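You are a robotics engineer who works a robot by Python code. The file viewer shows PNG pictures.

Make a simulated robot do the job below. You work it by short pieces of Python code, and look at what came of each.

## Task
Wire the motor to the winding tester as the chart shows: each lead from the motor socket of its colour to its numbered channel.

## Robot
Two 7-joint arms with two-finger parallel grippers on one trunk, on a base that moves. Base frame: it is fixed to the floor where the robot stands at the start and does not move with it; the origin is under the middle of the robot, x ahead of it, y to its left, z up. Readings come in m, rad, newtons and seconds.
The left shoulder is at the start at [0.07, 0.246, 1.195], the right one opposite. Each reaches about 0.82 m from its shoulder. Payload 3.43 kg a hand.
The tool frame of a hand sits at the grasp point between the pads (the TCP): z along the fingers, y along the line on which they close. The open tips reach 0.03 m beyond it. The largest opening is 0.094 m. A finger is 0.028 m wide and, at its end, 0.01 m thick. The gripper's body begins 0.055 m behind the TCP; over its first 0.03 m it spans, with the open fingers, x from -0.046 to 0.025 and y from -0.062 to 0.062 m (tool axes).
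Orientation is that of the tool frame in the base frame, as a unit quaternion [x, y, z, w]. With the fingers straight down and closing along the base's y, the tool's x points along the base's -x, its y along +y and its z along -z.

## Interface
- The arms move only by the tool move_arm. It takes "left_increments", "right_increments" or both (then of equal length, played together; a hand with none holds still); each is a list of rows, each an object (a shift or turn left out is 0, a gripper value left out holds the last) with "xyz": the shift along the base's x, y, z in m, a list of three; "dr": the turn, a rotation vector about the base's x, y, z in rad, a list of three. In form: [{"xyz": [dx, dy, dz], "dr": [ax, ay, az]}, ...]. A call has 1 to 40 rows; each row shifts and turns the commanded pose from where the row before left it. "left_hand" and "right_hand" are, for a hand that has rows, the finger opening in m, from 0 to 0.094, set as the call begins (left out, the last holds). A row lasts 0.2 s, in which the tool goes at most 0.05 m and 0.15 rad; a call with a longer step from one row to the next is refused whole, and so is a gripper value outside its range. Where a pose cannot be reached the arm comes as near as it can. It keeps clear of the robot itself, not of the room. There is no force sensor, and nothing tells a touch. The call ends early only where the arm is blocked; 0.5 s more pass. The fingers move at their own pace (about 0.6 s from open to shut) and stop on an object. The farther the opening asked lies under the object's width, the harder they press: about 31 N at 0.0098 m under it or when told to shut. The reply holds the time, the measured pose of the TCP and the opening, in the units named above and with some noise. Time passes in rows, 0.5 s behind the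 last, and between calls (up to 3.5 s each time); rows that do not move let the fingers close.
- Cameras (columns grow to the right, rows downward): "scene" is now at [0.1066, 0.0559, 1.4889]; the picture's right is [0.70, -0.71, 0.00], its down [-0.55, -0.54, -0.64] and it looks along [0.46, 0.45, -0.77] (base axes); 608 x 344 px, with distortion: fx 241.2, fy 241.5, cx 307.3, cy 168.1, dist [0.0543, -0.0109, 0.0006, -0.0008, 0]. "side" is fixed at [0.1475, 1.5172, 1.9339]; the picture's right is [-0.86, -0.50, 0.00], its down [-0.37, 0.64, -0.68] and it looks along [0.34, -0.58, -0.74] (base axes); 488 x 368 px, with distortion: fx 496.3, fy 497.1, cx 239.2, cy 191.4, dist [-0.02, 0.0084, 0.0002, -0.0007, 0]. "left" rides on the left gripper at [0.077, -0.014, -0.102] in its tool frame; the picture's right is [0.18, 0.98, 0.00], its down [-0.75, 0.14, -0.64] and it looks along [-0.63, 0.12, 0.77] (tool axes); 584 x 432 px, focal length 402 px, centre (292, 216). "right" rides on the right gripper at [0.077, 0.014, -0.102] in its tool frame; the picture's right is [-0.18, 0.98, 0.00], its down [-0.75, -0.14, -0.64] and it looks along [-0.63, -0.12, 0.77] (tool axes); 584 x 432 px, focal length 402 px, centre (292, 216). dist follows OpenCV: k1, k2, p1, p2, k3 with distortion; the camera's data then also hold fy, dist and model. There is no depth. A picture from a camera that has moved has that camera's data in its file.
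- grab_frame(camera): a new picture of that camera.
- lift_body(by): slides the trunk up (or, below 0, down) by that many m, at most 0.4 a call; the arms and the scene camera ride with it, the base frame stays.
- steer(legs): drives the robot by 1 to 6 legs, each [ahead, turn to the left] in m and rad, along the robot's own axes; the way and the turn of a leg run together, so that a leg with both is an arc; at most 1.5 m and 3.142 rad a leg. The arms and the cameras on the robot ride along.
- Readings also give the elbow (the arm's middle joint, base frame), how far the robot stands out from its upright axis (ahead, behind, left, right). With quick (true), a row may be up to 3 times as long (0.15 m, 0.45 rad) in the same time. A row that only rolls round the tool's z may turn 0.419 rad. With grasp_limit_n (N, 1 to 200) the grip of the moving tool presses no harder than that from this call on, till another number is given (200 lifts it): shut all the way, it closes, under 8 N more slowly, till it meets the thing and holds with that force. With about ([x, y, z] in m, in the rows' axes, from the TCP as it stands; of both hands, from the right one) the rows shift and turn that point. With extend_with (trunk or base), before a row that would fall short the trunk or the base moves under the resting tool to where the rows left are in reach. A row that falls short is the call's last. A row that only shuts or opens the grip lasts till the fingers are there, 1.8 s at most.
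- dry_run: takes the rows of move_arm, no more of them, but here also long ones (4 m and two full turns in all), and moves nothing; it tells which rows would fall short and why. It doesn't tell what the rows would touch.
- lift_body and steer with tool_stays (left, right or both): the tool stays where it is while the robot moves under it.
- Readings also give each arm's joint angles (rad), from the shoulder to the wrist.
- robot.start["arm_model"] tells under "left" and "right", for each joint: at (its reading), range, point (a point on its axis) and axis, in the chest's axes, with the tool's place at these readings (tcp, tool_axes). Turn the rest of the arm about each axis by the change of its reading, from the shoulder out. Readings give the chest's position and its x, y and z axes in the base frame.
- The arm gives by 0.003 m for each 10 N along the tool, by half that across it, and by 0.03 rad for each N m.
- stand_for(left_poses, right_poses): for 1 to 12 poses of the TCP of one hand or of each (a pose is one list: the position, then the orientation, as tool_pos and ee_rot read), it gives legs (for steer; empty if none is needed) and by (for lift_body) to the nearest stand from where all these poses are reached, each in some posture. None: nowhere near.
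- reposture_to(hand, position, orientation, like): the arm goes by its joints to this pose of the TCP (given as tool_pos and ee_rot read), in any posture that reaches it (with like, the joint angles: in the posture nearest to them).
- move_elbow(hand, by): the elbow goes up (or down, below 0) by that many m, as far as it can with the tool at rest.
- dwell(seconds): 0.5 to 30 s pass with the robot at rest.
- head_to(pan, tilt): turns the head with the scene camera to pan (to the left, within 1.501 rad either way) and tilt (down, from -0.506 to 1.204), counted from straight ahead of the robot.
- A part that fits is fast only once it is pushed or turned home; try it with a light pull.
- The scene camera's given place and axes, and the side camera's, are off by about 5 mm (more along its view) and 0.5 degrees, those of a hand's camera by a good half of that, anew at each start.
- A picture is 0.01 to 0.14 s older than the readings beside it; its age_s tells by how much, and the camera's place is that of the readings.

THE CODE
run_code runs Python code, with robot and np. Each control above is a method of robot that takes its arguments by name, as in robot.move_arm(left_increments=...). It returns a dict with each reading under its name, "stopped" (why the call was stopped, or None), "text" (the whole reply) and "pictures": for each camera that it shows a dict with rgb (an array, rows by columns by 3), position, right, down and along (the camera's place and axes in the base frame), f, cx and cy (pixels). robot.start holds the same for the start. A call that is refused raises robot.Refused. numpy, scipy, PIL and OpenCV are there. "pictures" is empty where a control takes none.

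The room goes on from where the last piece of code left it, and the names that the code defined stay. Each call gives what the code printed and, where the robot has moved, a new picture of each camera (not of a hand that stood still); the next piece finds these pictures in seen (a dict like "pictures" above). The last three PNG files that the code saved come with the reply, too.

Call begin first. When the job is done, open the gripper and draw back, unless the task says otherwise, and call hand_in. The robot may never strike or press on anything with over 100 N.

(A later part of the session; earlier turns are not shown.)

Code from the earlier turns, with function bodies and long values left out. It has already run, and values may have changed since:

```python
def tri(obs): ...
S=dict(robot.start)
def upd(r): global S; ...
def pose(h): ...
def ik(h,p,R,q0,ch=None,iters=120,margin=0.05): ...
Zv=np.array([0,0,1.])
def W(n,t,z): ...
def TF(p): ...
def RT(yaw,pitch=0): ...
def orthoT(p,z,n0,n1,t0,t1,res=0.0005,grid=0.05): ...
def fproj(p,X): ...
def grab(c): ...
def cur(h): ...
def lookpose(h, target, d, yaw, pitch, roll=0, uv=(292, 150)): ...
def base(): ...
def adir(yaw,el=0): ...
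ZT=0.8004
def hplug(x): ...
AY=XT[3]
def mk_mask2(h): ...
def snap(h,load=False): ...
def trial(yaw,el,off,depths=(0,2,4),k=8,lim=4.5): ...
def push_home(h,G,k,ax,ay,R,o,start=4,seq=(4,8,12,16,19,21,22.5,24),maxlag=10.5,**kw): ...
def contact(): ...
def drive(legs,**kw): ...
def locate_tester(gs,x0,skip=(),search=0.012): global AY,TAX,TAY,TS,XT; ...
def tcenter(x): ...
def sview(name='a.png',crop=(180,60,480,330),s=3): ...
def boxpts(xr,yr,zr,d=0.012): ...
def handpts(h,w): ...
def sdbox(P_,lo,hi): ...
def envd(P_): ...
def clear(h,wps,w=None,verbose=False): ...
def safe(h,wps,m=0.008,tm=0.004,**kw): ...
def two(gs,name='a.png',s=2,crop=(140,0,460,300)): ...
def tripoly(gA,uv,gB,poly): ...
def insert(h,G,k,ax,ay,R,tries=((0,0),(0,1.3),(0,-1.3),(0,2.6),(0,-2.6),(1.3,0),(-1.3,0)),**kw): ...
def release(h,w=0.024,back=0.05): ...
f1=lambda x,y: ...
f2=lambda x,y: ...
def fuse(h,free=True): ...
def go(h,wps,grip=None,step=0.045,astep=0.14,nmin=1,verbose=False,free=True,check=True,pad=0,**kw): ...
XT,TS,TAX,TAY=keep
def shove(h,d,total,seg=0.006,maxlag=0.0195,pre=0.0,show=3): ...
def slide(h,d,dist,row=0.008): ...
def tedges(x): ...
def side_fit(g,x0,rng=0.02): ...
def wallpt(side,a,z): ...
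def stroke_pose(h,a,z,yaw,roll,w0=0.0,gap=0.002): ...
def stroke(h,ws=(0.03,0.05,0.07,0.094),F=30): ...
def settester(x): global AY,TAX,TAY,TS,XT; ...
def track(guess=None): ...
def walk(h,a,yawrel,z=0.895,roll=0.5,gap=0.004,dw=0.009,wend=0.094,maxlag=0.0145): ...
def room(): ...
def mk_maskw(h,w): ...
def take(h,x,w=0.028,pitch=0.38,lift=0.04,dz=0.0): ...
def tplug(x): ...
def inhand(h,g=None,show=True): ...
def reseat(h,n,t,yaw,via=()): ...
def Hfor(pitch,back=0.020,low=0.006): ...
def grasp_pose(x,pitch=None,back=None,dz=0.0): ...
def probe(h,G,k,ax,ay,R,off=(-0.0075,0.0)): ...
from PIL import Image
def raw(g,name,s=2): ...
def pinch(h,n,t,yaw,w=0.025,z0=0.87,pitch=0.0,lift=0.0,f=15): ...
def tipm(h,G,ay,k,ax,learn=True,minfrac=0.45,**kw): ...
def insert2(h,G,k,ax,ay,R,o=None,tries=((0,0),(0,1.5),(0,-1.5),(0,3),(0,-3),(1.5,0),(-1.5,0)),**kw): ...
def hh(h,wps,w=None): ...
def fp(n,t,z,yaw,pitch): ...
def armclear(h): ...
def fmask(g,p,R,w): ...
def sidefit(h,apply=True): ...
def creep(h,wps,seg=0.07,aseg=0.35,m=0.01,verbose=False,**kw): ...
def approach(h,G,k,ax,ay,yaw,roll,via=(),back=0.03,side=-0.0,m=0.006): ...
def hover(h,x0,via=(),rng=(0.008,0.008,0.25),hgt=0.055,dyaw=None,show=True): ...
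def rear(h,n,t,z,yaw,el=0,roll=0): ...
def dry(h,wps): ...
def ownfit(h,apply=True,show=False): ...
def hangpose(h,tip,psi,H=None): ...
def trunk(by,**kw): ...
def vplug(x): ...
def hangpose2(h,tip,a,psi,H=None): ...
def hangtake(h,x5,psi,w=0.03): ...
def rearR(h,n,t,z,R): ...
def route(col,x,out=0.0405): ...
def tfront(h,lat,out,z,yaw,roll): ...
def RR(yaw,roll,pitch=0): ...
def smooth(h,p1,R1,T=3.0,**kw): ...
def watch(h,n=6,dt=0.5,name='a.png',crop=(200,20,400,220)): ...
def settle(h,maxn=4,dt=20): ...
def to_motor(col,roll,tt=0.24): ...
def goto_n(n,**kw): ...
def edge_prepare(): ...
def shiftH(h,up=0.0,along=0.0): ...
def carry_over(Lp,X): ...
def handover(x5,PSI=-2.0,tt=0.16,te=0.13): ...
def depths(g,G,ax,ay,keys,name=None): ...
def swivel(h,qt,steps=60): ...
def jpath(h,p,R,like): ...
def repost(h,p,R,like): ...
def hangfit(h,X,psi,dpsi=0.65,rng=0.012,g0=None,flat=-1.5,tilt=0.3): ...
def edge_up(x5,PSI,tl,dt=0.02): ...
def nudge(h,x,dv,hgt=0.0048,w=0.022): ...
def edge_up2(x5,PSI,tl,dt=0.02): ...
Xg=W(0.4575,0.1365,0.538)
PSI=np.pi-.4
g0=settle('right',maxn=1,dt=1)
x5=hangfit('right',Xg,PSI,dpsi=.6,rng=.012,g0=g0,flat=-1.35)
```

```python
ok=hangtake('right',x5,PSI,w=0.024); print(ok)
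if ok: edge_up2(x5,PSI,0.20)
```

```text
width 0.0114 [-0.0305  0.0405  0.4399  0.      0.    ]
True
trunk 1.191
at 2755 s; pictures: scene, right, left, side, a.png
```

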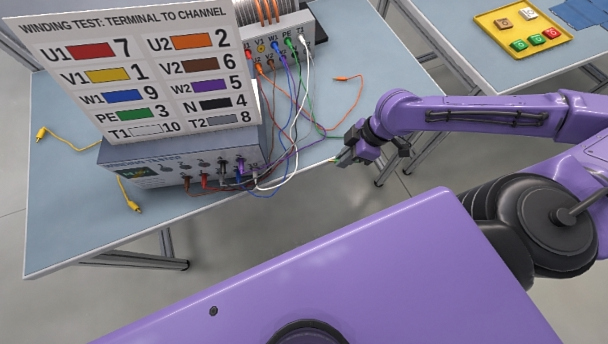

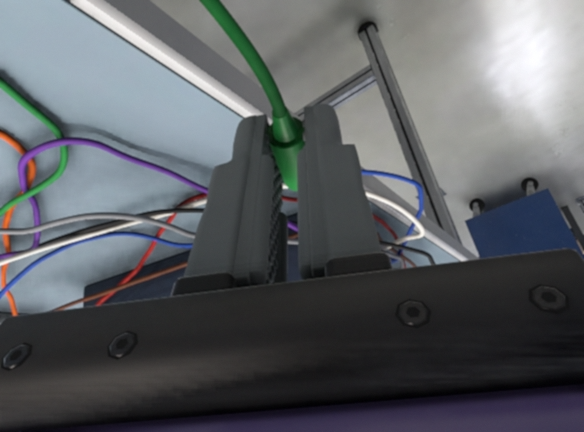

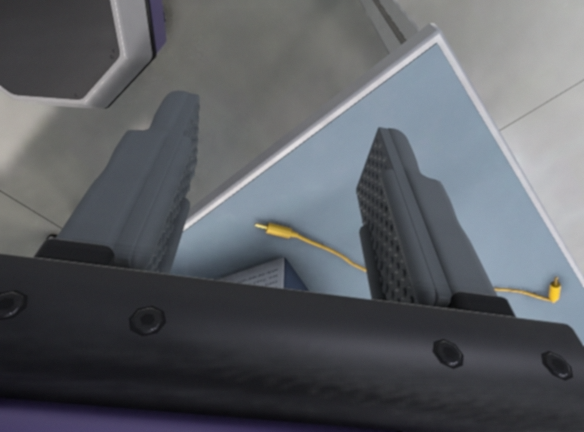

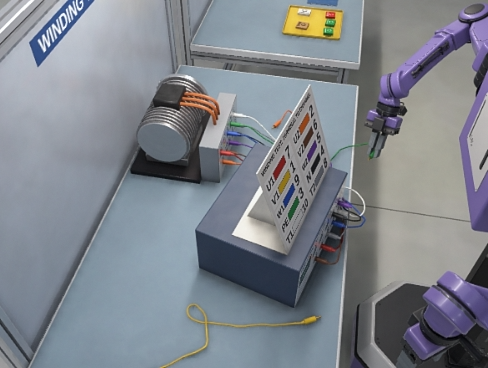

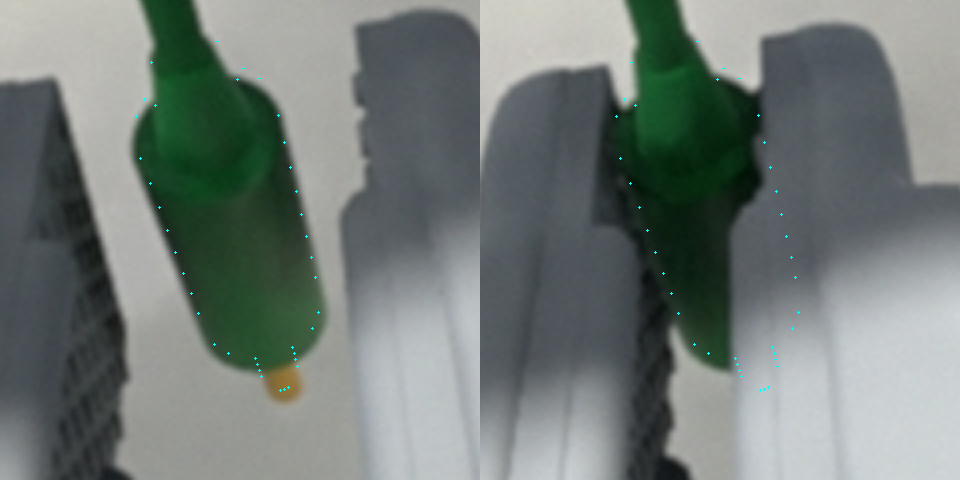

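```python
shiftH('right',0.001)
wp=[rear('right',0.455,0.24,0.95,1.0,0,0.15),rear('right',0.46,0.33,0.975,0.7,0,0.15),rear('right',0.455,0.42,0.965,0.25,0,0.15),tfront('right',0.06,0.088,0.945,AY+0.15,0.1)]
print(dry('right',wp))
creep('right',wp,seg=0.1,step=0.011)
Image.fromarray(grab('scene')['rgb'][40:240,180:400]).resize((880,800),Image.BICUBIC).save('b.png')
```

```text
ok
at 2765 s; pictures: scene, right, side, b.png
```

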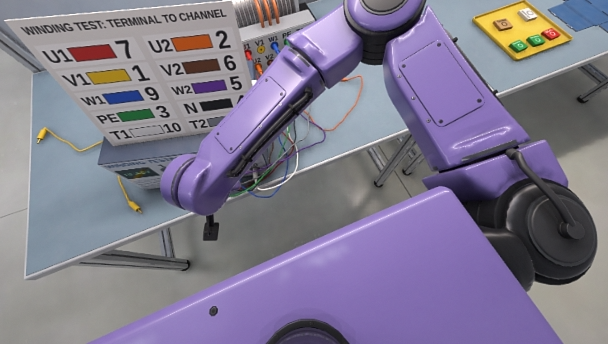

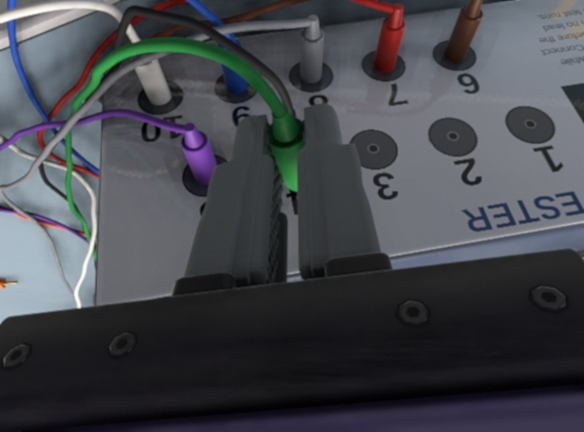

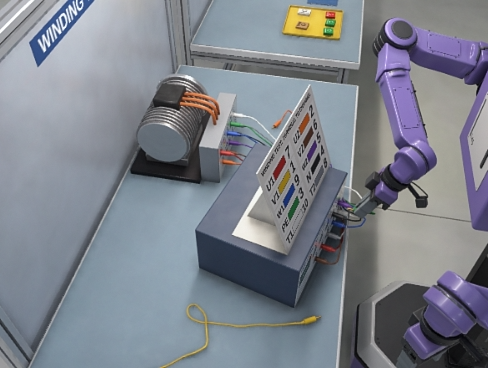

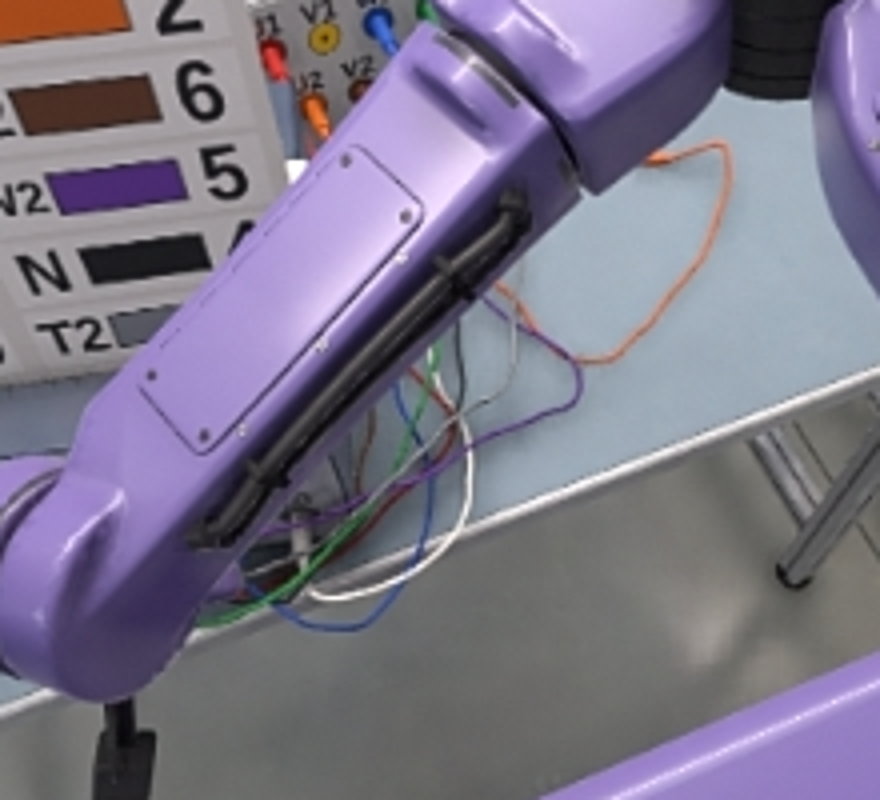

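```python
creep('right',[tfront('right',0.108,0.080,0.925,AY+0.03,0.15)],step=0.007,m=0.005)
Image.fromarray(grab('right')['rgb']).save('b.png')
R,o=approach('right',TS,3,TAX,TAY,AY,0.15,back=0.016,m=0.003)
print(o)
```

```text
clear {'tester': 0.004}
pnp [5, 7, 2, 6, 1] [ 0.86 -0.06 -0.14] [-0.0015 -0.0001  0.0026] rms 0.02
approach [-15.25   0.35  -0.51] 5
[-0.0007 -0.0004  0.0005]
at 2768 s; pictures: scene, right, side, b.png
```

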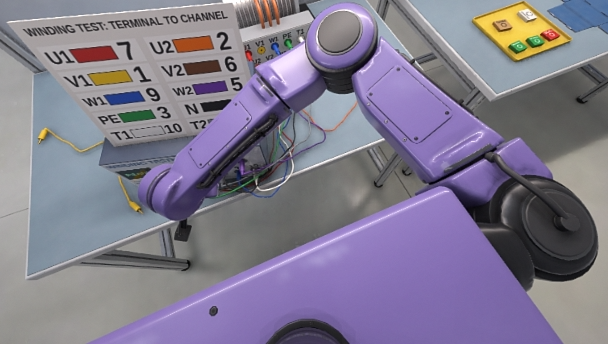

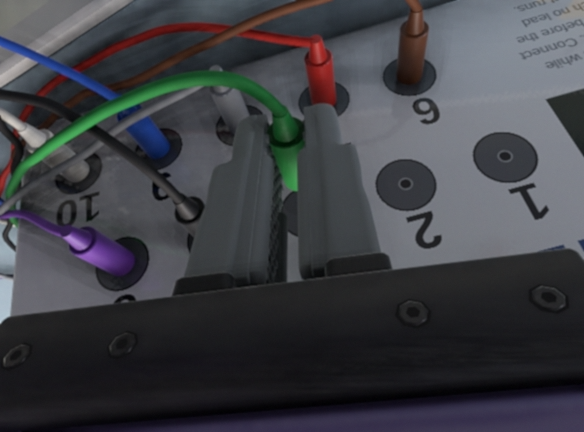

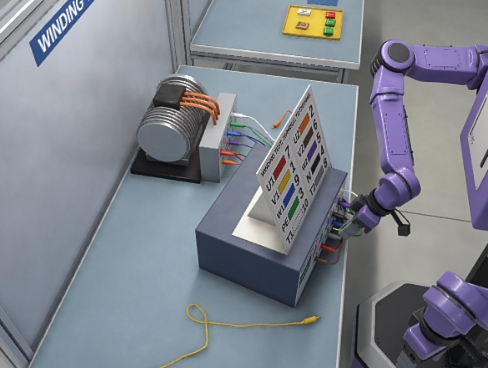

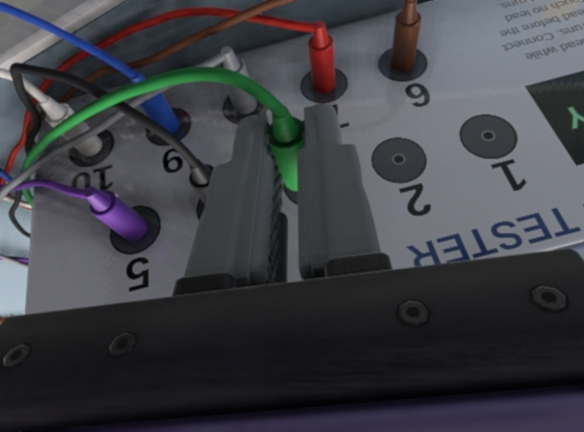

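```python
r=insert2('right',TS,3,TAX,TAY,R,o=o*0.5); print(r)
```

```text
aligned? [-5.74 -0.53 -0.56] 7
 try 0 0 [ 4.92 -0.12 -0.48] 6
  cmd 9 real [ 7.99 -0.1  -0.51] 5 rot [-0.003  0.005  0.003] 0.0113
  cmd 13 real [10.45 -0.11 -0.55] 5 rot [-0.003  0.006  0.003] 0.0113
  cmd 17 real [11.76 -0.07 -0.57] 7 rot [-0.002  0.011  0.005] 0.0113
  cmd 20 real [15.56 -0.08 -0.57] 9 rot [-0.002  0.011  0.004] 0.0113
  cmd 22.5 real [16.67 -0.07 -0.59] 9 rot [-0.002  0.012  0.004] 0.0113
  cmd 24.5 real [16.69 -0.05 -0.6 ] 9 rot [-0.001  0.015  0.004] 0.0113
 relaxed 16.72, light pull: depth [16.72 -0.08 -0.53]
 seated 3 16.69
True
at 2777 s; pictures: scene, right, side
```

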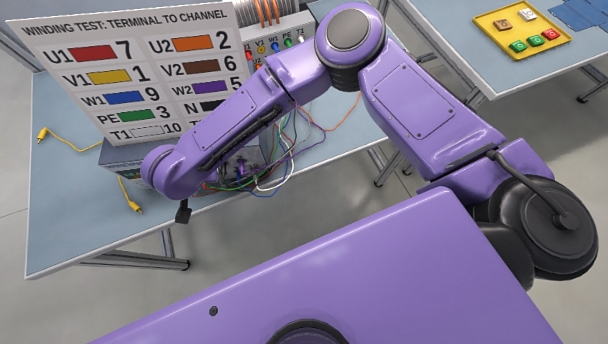

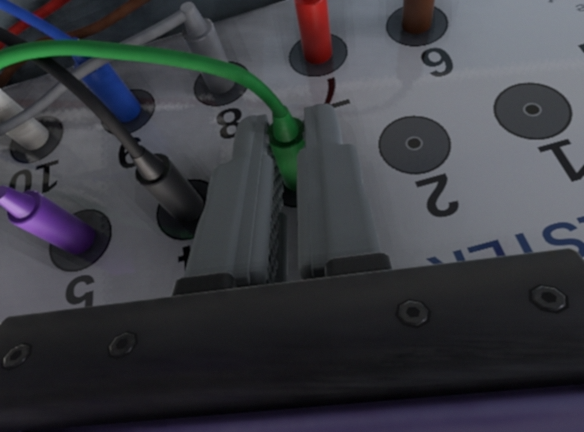

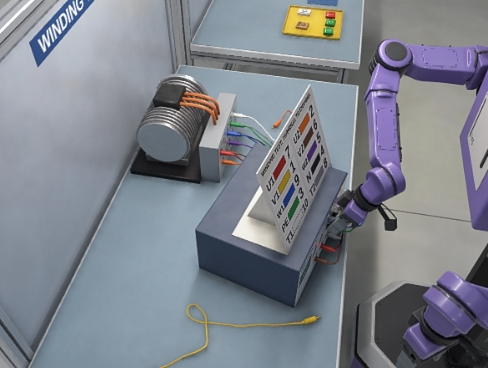

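```python
release('right',back=0.06)
Image.fromarray(grab('right')['rgb']).save('b.png')
creep('right',[(W(0.46,0.48,1.0),RT(AY,0.35)),(W(0.45,0.34,1.02),RT(0.0,0.2)),(W(0.47,0.12,1.03),RT(0.0,0.1)),(W(0.44,0.0,1.03),RT(-0.3,0.0))],seg=0.12)
print(np.round(S['left_joint angles'],2))
p,R=lookpose('left',W(0.66,0.82,0.80),0.36,-0.3,0.15,uv=(292,110)); print(TF(p),dry('left',[(p,R)]),clear('left',[(p,R)]))
creep('left',[(p,R)],seg=0.12,grip=0.094)
g=snap('left')
Image.fromarray(orthoT(g,0.806,0.45,1.0,0.6,1.1,res=0.0007)).save('a.png')
```

```text
[ 1.41  2.16  1.9   2.14 -0.68 -2.08 -0.18]
[0.5546 0.8371 1.0105] ok {}
at 2791 s; pictures: scene, right, left, side, b.png, a.png
```

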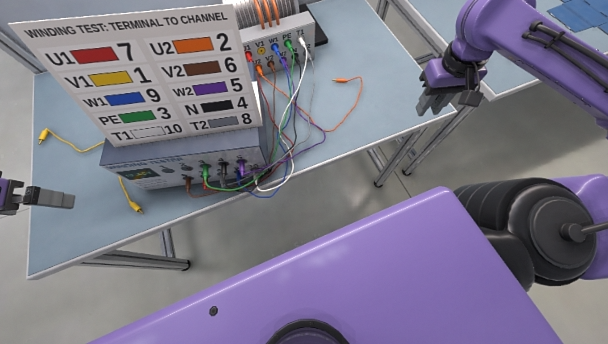

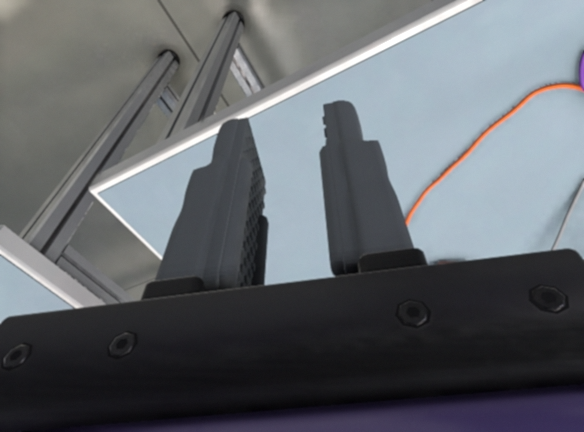

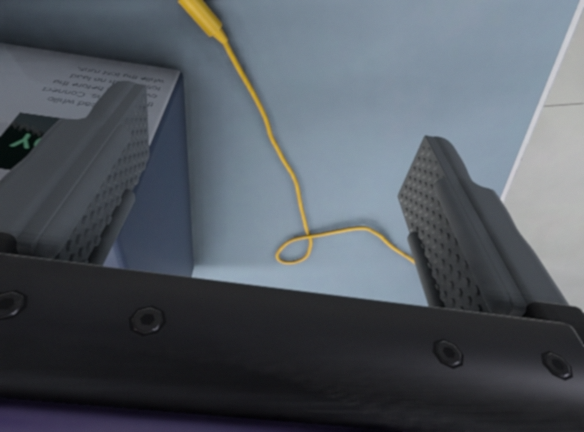

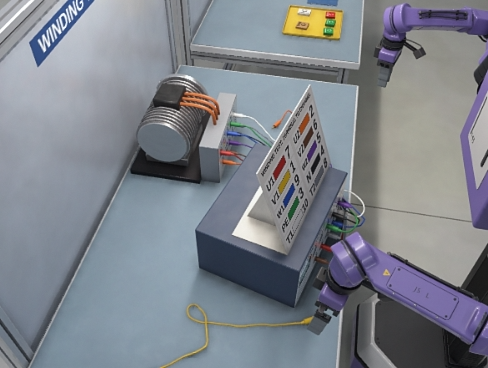

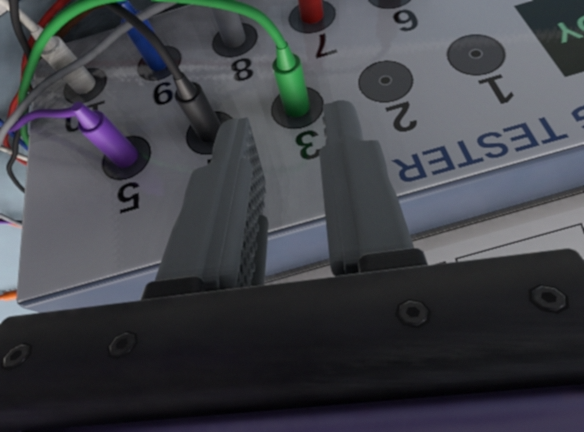

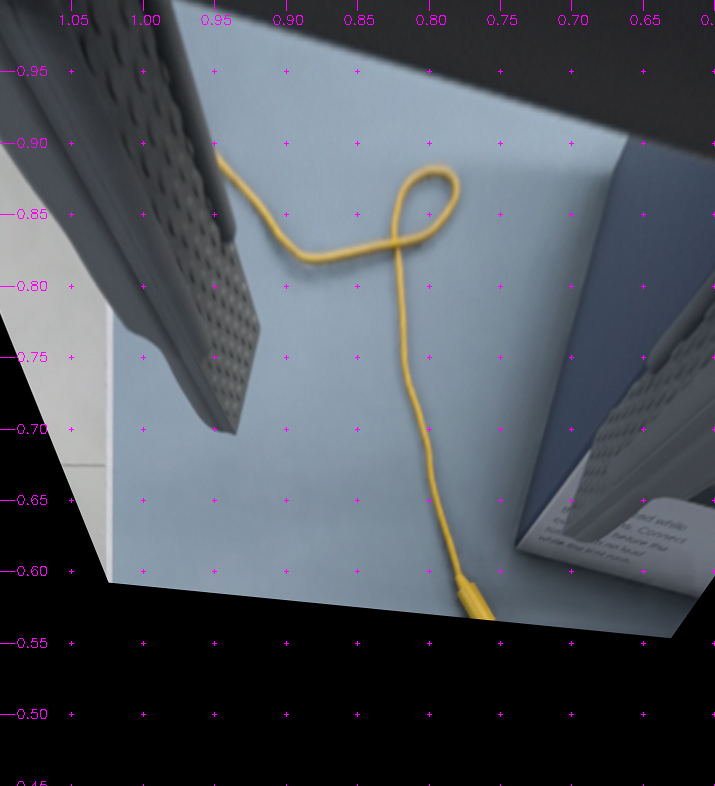

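```python
creep('left',[(W(0.55,0.92,1.02),RT(-0.4,0.15))],seg=0.12,grip=0.06)
goto_n(0.255); print(armclear('left'),armclear('right'))
p,R=lookpose('left',W(0.92,0.985,0.80),0.30,-0.2,0.45,uv=(292,130)); print(TF(p),dry('left',[(p,R)]),clear('left',[(p,R)]))
creep('left',[(p,R)],seg=0.12,grip=0.06)
g=snap('left')
Image.fromarray(orthoT(g,0.806,0.78,1.03,0.8,1.08,res=0.0004)).save('a.png')
```

```text
base (array([0.2556, 0.4231]), np.float64(-0.005692175319545523), np.float64(1.1988))
{} {}
[0.7946 0.9978 0.9208] ok {}
at 2798 s; pictures: scene, right, left, side, a.png
```

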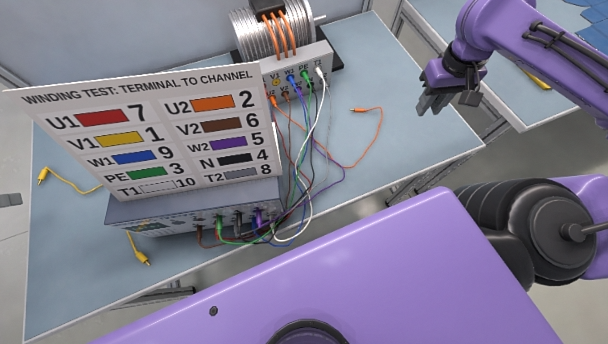

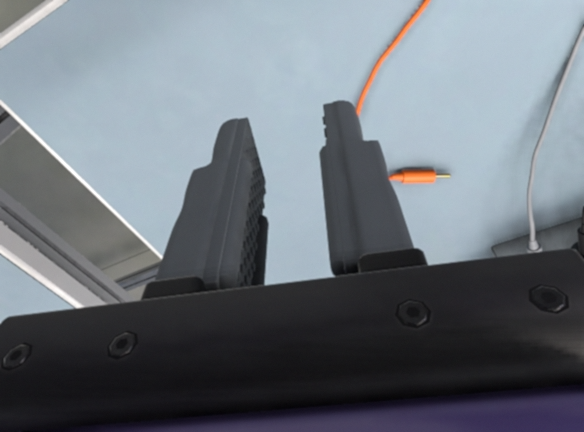

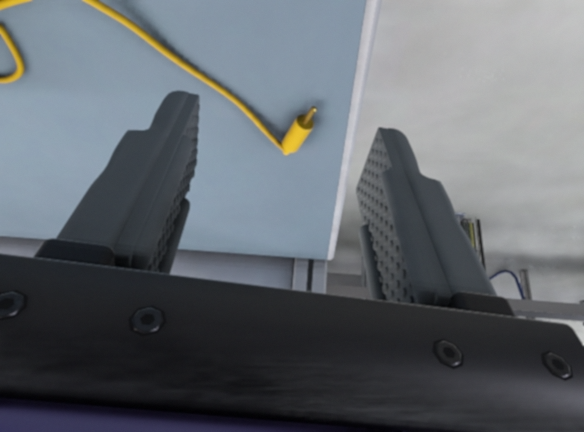

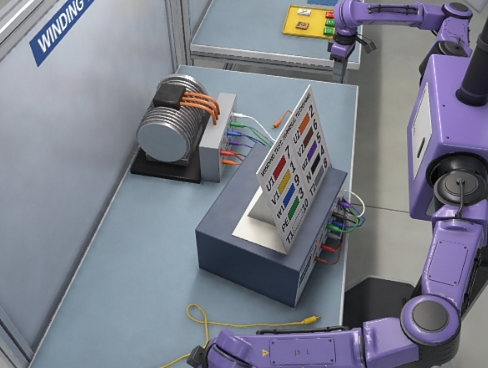

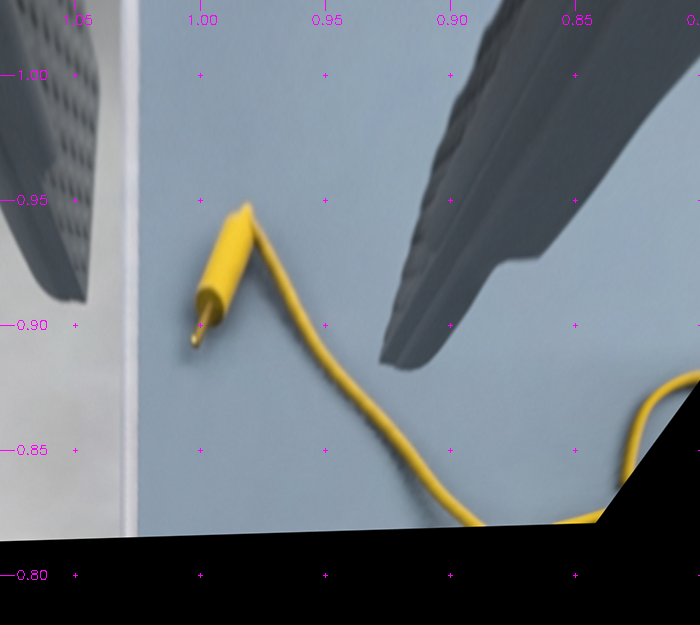

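```python
R=RT(-0.365,0.4); p=W(0.909,0.996,ZT+0.0002)-R.apply([0.014,0,0.03]); print(dry('left',[(p+0.04*Zv,R),(p,R)]))
safe('left',[(p+0.05*Zv-0.02*adir(-0.365),R)],pad=2)
g=snap('left'); Image.fromarray(orthoT(g,0.806,0.85,0.98,0.93,1.05,res=0.0002,grid=0.01)).save('a.png')
```

```text
left hand would fall short: row 1, 2 (row 1: the arm is stretched; short by 0.016 m and 0.017 rad; the last pose is in reach with the trunk moved by -0.15 m; with extend_
at 2800 s; pictures: scene, left, side, a.png
```

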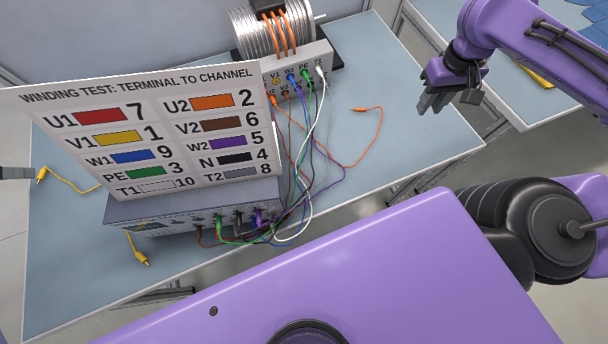

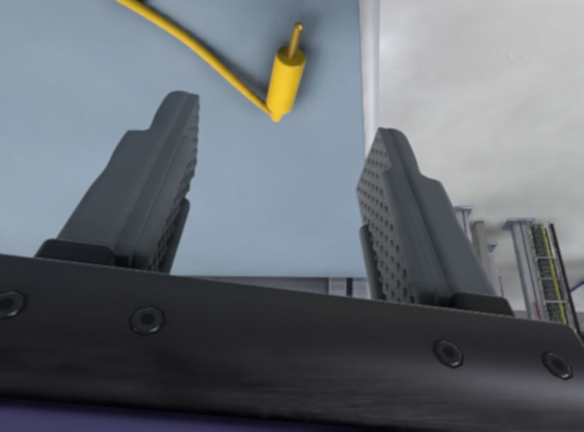

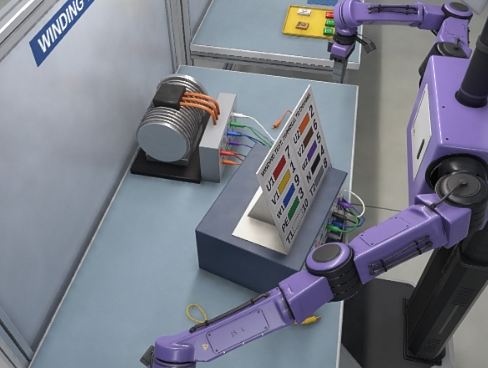

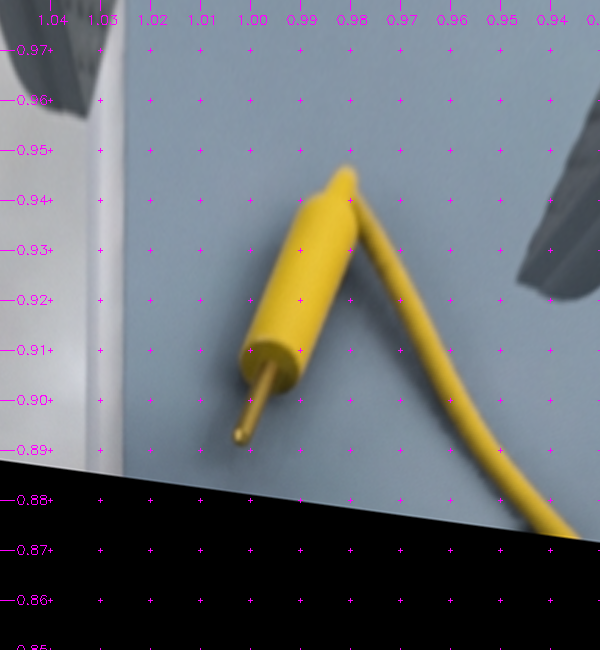

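```python
go('right',[(cur('right')[0]+0.08*Zv,None)])
print(TF(np.array(S['left_elbow'])),armclear('left'))
trunk(-0.07,tool_stays='left'); print(TF(np.array(S['left_elbow'])),armclear('left'))
trunk(-0.07,tool_stays='left'); print(TF(np.array(S['left_elbow'])),armclear('left'))
R=RT(-0.39,0.45); p=W(0.909,0.9955,ZT+0.0002)-R.apply([0.014,0,0.03]); print(dry('left',[(p+0.04*Zv,R),(p,R)]))
wd=pinch('left',0.909,0.9955,-0.39,w=0.023,pitch=0.45,lift=0.03,f=200)
```

```text
[0.5556 0.8384 1.1332] {}
trunk 1.1981
[0.5578 0.8345 1.1323] {}
trunk 1.1836
[0.5657 0.8209 1.1153] {}
left hand would fall short: row 1, 2 (row 1: the arm is stretched; short by 0.015 m and 0.035 rad; the last pose is in reach with the trunk moved by -0.1 m; with extend_w
Traceback (most recent call last):
  File "code275", line 6, in <module>
    wd=pinch('left',0.909,0.9955,-0.39,w=0.023,pitch=0.45,lift=0.03,f=200)
  File "code122", line 5, in pinch
    safe(h,[(p+(z0-0.83)*Zv,R)],grip=w,pad=1)
    ~~~~^^^^^^^^^^^^^^^^^^^^^^^^^^^^^^^^^^^^^
  File "code58", line 40, in safe
    return go(h,wps,**kw)
  File "code82", line 16, in go
    if 'fall short' in t: raise Fail(t)
                          ^^^^^^^^^^^^^
Fail: left hand would fall short: row 1 (row 1: the arm is stretched; short by 0.015 m and 0.035 rad; the last pose is in reach with the trunk moved by -0.05 m; with extend_with the robot looks for a place from which the rows are in reach)
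at 2804 s; pictures: scene, right, side
```

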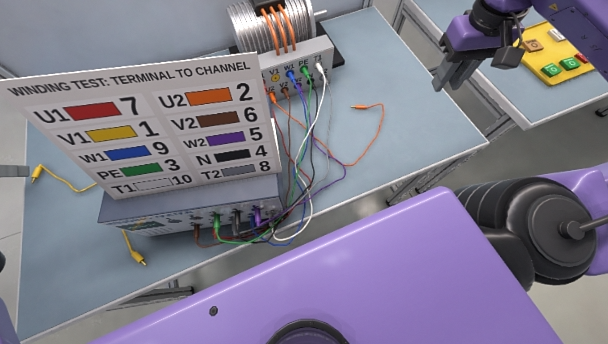

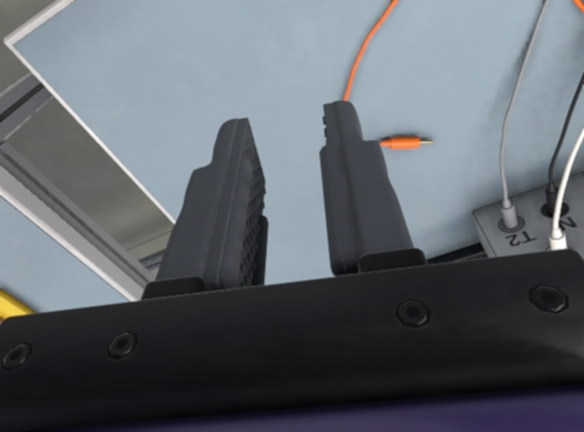

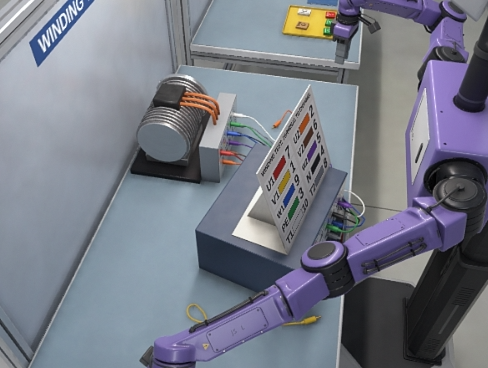

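```python
creep('left',[(W(0.82,1.0,1.03),RT(-0.39,0.45))],seg=0.08)
print(TF(np.array(S['left_elbow'])),armclear('left'))
trunk(1.06-base()[2]); print(TF(np.array(S['left_elbow'])),armclear('left'),TF(pose('left')[0]))
R=RT(-0.39,0.45); p=W(0.909,0.9955,ZT+0.0002)-R.apply([0.014,0,0.03]); print(dry('left',[(p+0.04*Zv,R),(p,R)]),clear('left',[(p+0.04*Zv,R),(p,R)]))
```

```text
Traceback (most recent call last):
  File "code276", line 1, in <module>
    creep('left',[(W(0.82,1.0,1.03),RT(-0.39,0.45))],seg=0.08)
    ~~~~~^^^^^^^^^^^^^^^^^^^^^^^^^^^^^^^^^^^^^^^^^^^^^^^^^^^^^
  File "code145", line 10, in creep
    safe(h,wp,m=m,**kw); ac=armclear(h)
    ~~~~^^^^^^^^^^^^^^^
  File "code58", line 40, in safe
    return go(h,wps,**kw)
  File "code82", line 16, in go
    if 'fall short' in t: raise Fail(t)
                          ^^^^^^^^^^^^^
Fail: left hand would fall short: row 1 (row 1: joint 4 at its end (1 is at the shoulder); short by 0.052 m and 0.035 rad; another posture of the arm reaches the last pose; with extend_with the robot looks for a place from which the rows are in reach)
at 2804 s; pictures: scene, side
```

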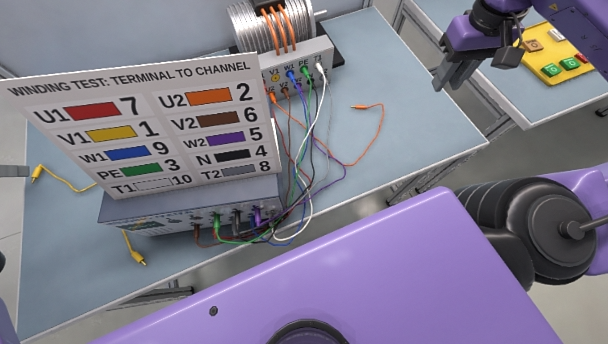

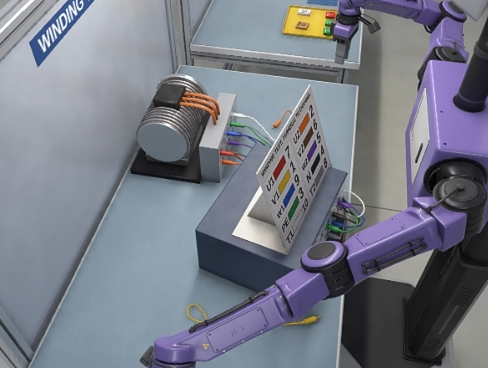

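```python
print(np.round(S['left_joint angles'],2),TF(pose('left')[0]),TF(np.array(S['left_elbow'])))
print([j['range'] for j in robot.start['arm_model']['left']['joints']] if 'joints' in robot.start['arm_model']['left'] else robot.start['arm_model']['left'])
```

```text
[ 1.34  0.65  1.17  0.06 -0.3  -1.36 -0.7 ] [0.8925 1.0032 0.8848] [0.5657 0.8209 1.1153]
{'at': [2.87752, -0.15429, -0.6922, 1.94814, 0.68382, -1.30062, -0.44052], 'range': [[-1.15192, 2.96706], [-0.40143, 2.56563], [-2.56563, 2.56563], [0.03491, 2.51327], [-2.86234, 2.86234], [-2.86234, 2.86234], [-3.00197, 3.00197]], 'point': [[0.0699, 0.1769, 0.0001], [0.0699, 0.2461, 0.0001], [0.0923, 0.2328, 0.083], [0.1673, 0.2203, 0.2731], [0.2492, 0.2918, 0.2501], [0.3901, 0.438, 0.1477], [0.3901, 0.438, 0.0927]], 'axis': [[0.0, -1.0, -0.0001], [-0.9654, 0.0, 0.261], [-0.2579, 0.1538, -0.9539], [-0.5852, 0.7607, 0.2809], [-0.6196, -0.643, 0.4502], [0.369, -0.7833, 0.5003], [-0.0003, 0.0, 1.0]], 'slides': [False, False, False, False, False, False, False], 'tcp': [0.3901, 0.438, -0.0423], 'tool_axes': [[-1.0, 0.0001, -0.0003], [0.0001, 1.0, 0.0], [0.0003, 0.0, -1.0]]}
at 2804 s; pictures: none, as the robot has not moved
```

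```python
p1,R1=W(0.84,1.0,0.97),RT(-0.39,0.45)
q1=jpath('left',p1,R1,[1.4,1.2,1.3,1.2,-0.4,-1.7,-0.5])
```

```text
[ 1.61  1.26  1.37  1.06 -0.85 -1.26 -0.33] 5.208194041033152e-05
  [0.89 1.   0.88] n max 0.93 z 0.85..1.04 elbow [0.57 0.82 1.12]
  [0.88 1.01 0.89] n max 0.92 z 0.85..1.05 elbow [0.55 0.84 1.13]
  [0.87 1.01 0.9 ] n max 0.91 z 0.86..1.06 elbow [0.54 0.87 1.14]
  [0.87 1.01 0.91] n max 0.90 z 0.87..1.07 elbow [0.52 0.89 1.16]
  [0.86 1.01 0.92] n max 0.89 z 0.89..1.09 elbow [0.5  0.91 1.17]
  [0.85 1.01 0.95] n max 0.89 z 0.91..1.11 elbow [0.47 0.92 1.18]
  [0.84 1.   0.97] n max 0.88 z 0.94..1.13 elbow [0.44 0.94 1.18]
at 2804 s; pictures: none, as the robot has not moved
```

```python
repost('left',p1,R1,q1)
print(TF(np.array(S['left_elbow'])),armclear('left'),base())
creep('left',[(W(0.82,1.0,1.04),RT(-0.39,0.45))],seg=0.08)
trunk(1.06-base()[2]); print(TF(np.array(S['left_elbow'])),armclear('left'),TF(pose('left')[0]))
R=RT(-0.39,0.5); p=W(0.909,0.9955,ZT+0.0002)-R.apply([0.014,0,0.03]); print(dry('left',[(p+0.04*Zv,R),(p,R)]),clear('left',[(p+0.04*Zv,R),(p,R)]))
print(np.round(ik('left',p,R,S['left_joint angles'])[0],2))
```

```text
[1.73, 1.25, 1.215, 1.056, -0.794, -1.241, -0.349] [0.8401 0.9997 0.971 ]
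[0.4431 0.937  1.19  ] {} (array([0.2557, 0.4227]), np.float64(-0.005692175319545523), np.float64(1.1808))
trunk 1.0644
[0.4203 0.9453 1.0795] {} [0.8213 1.0009 0.9193]
ok {'table': 0.0}
[ 1.51  0.92  1.37  0.54 -0.63 -1.26 -0.55]
at 2810 s; pictures: scene, right, left, side
```

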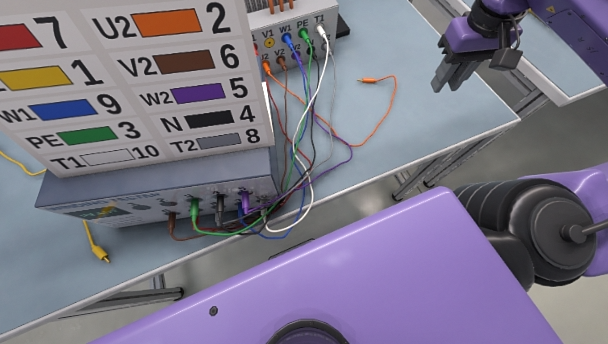

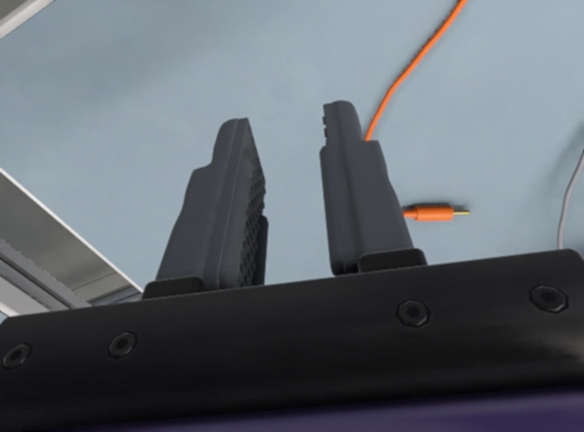

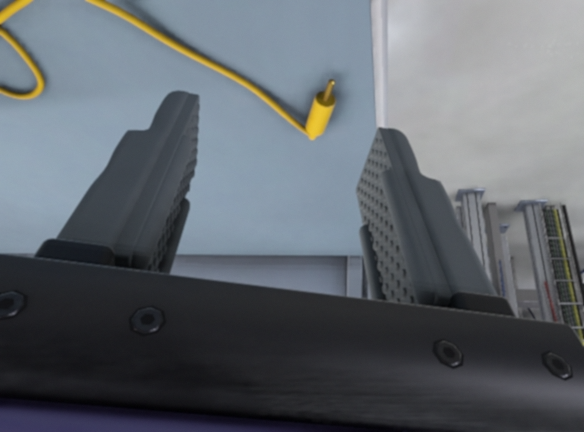

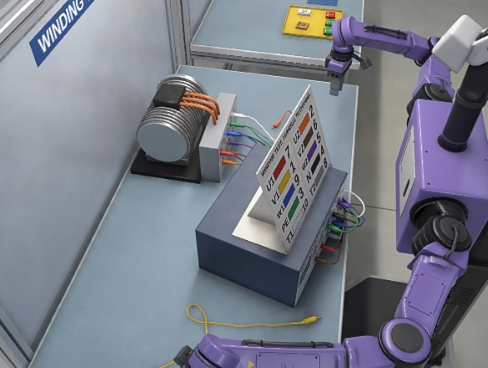

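```python
wd=pinch('left',0.913,0.9938,-0.39,w=0.023,pitch=0.56,lift=0.03,f=200)
print(np.round(S['left_joint angles'],2))
```

```text
pinch width 0.0116
[ 1.58  0.98  1.34  0.65 -0.63 -1.23 -0.53]
at 2815 s; pictures: scene, left, side
```

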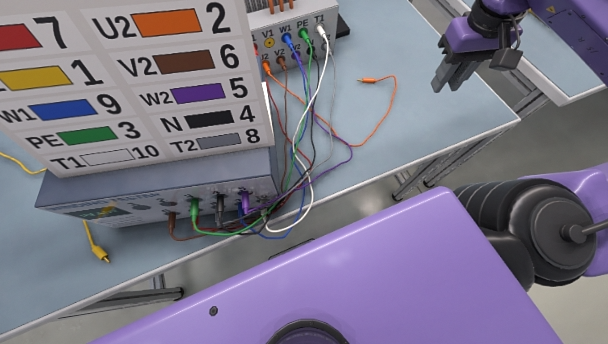

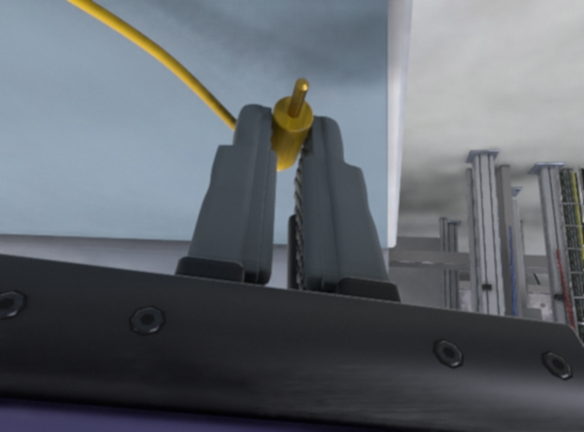

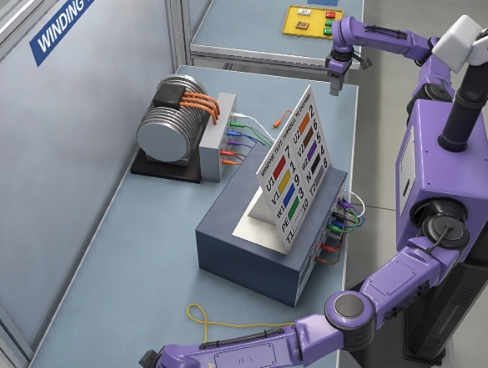

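```python
creep('left',[(W(0.84,0.98,0.93),RT(-0.45,0.45)),(W(0.81,0.96,1.02),RT(-0.6,0.3))],seg=0.08,step=0.02)
trunk(1.194-base()[2])
creep('left',[(W(0.79,0.93,1.24),RR(-1.05,0.55,0.15)),(W(0.78,0.91,1.36),RR(-1.4,0.95))],seg=0.08,step=0.015,verbose=True)
```

```text
trunk 1.1908
[0.8  0.95 1.19] elbow [0.42 0.94 1.24] {} [ 2.14  1.31  1.38  1.38 -0.9  -1.92 -0.15]
[0.79 0.93 1.24] elbow [0.4  0.95 1.24] {} [ 2.22  1.37  1.43  1.58 -1.08 -1.88 -0.31]
[0.78 0.92 1.3 ] elbow [0.39 0.95 1.24] {} [ 2.3   1.4   1.48  1.65 -1.17 -1.81 -0.45]
[0.78 0.91 1.36] elbow [0.38 0.95 1.25] {} [ 2.36  1.4   1.53  1.68 -1.25 -1.7  -0.64]
at 2828 s; pictures: scene, right, left, side
```

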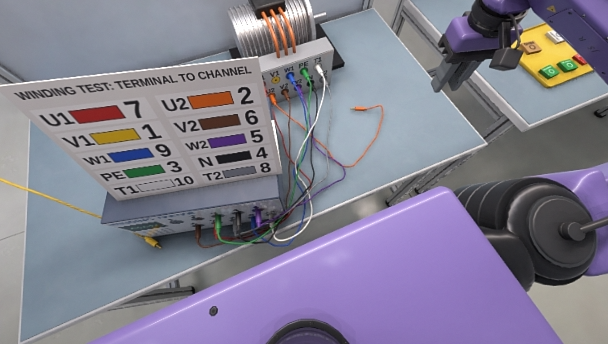

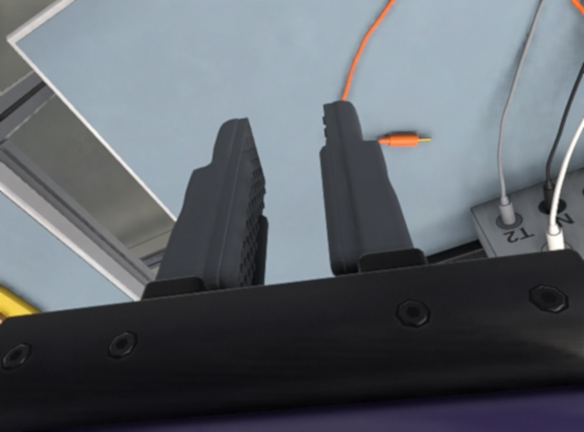

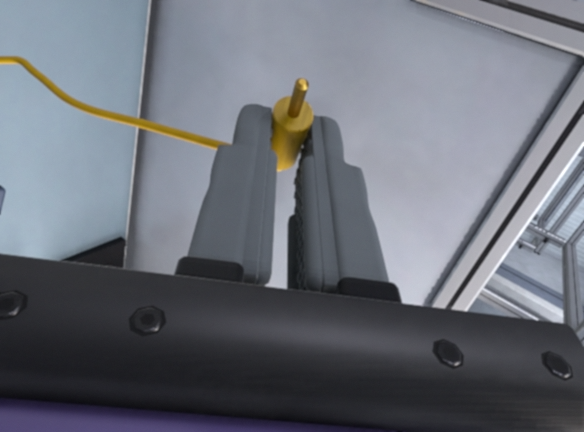

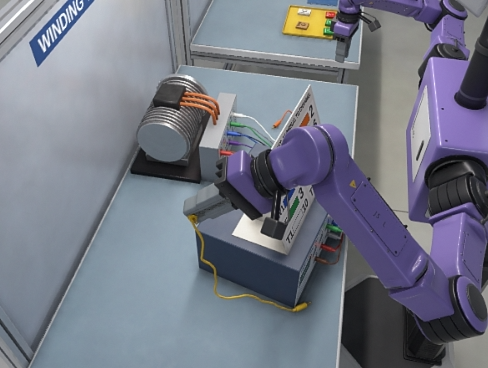

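```python
creep('left',[(W(0.77,0.91,1.44),RR(-1.57,1.15))],seg=0.08,step=0.008)
Image.fromarray(grab('side')['rgb']).save('a.png')
creep('left',[(W(0.77,0.90,1.49),RR(-1.57,1.15))],seg=0.08,step=0.005)
Image.fromarray(grab('side')['rgb']).save('b.png')
smooth('left',W(0.78,0.88,1.57),RR(-1.57,1.15),3.2)
```

```text
at 2839 s; pictures: scene, left, side, a.png, b.png
```

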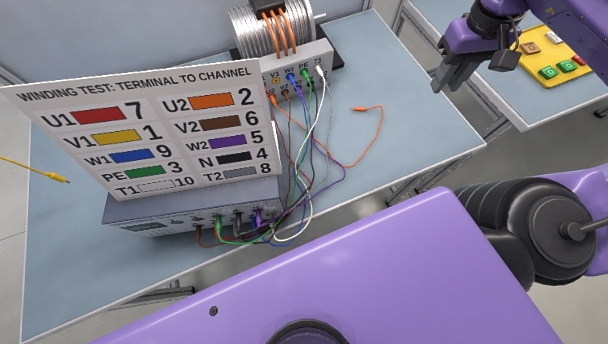

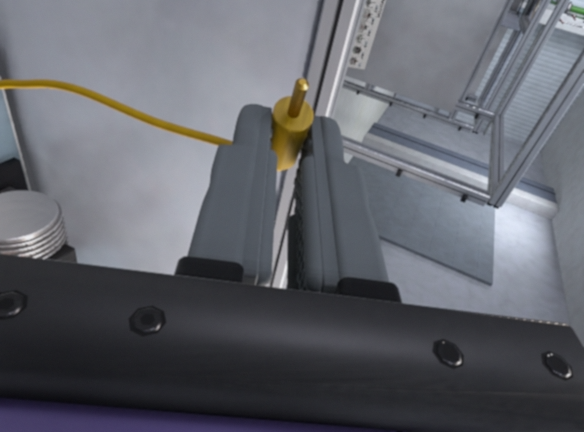

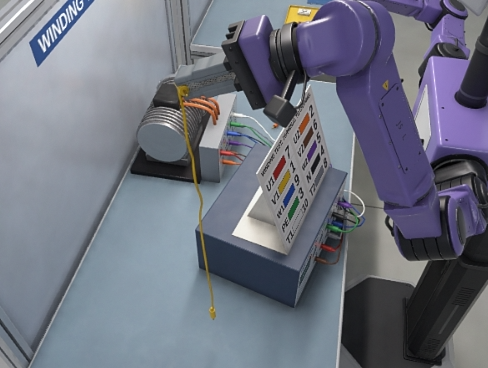

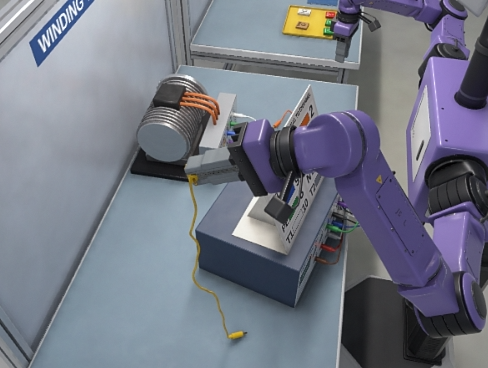

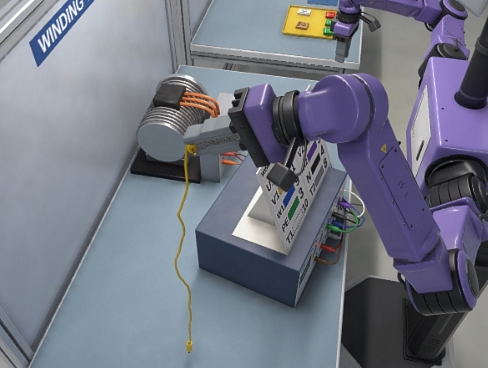

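```python
upd(robot.dwell(seconds=15))
g0=carry_over(W(.375,.425,1.565),W(.40,.39,.885))
```

```text
base (array([-0.0489,  0.4244]), np.float64(-0.0036051263162856784), np.float64(1.1937))
0.0116
 motion 0.158
 motion 0.099
 motion 0.061
at 2946 s; pictures: scene, right, left, side
```

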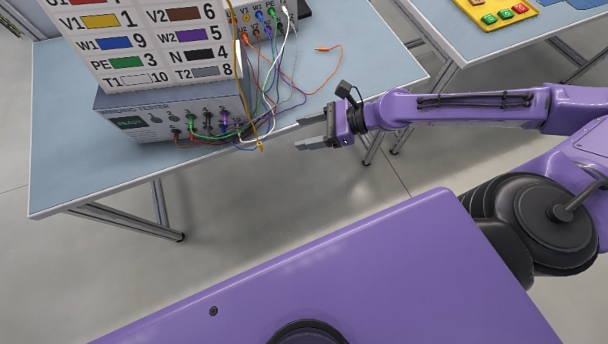

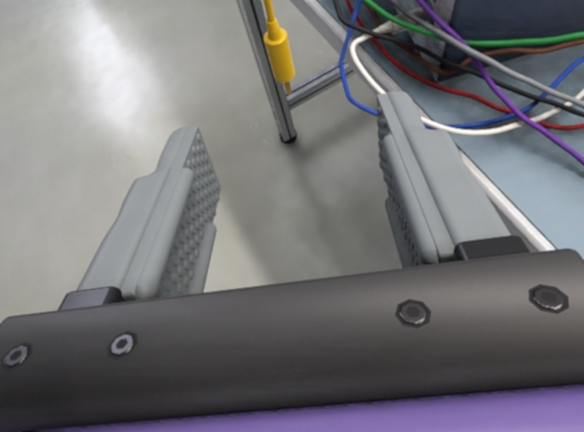

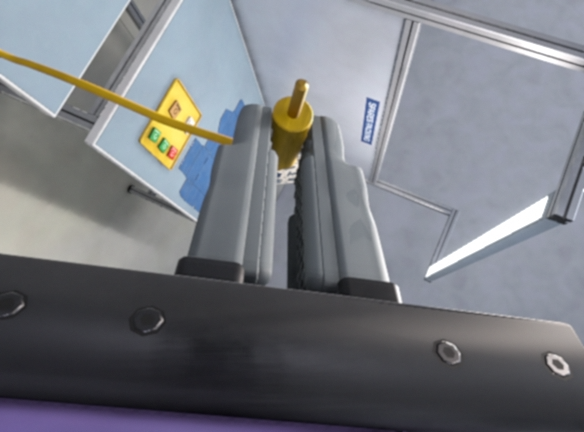

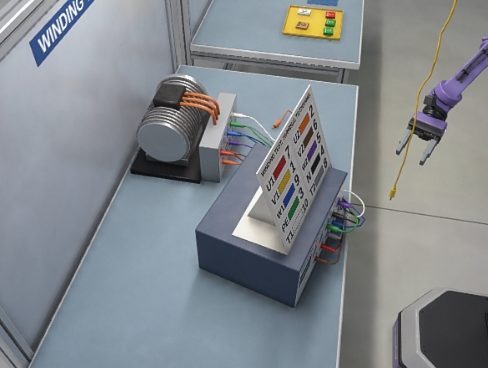

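```python
X,e=tri([(seen['scene'],263,152),(g0,289,94),(seen['side'],390,199)]); print(TF(X),e)
x5=hangfit('right',X,-2.0,dpsi=-.55,rng=.014,g0=g0)
```

```text
[0.3924 0.3894 0.885 ] [0.0035, 0.0016, 0.0039]
-1.5 [0.3913 0.3902 0.9179 0.0051 0.0089] 7.79 [0.3926 0.3913 0.9171 0.0067 0.0056] 7.14
at 2951 s; pictures: scene, right, side, b.png
```

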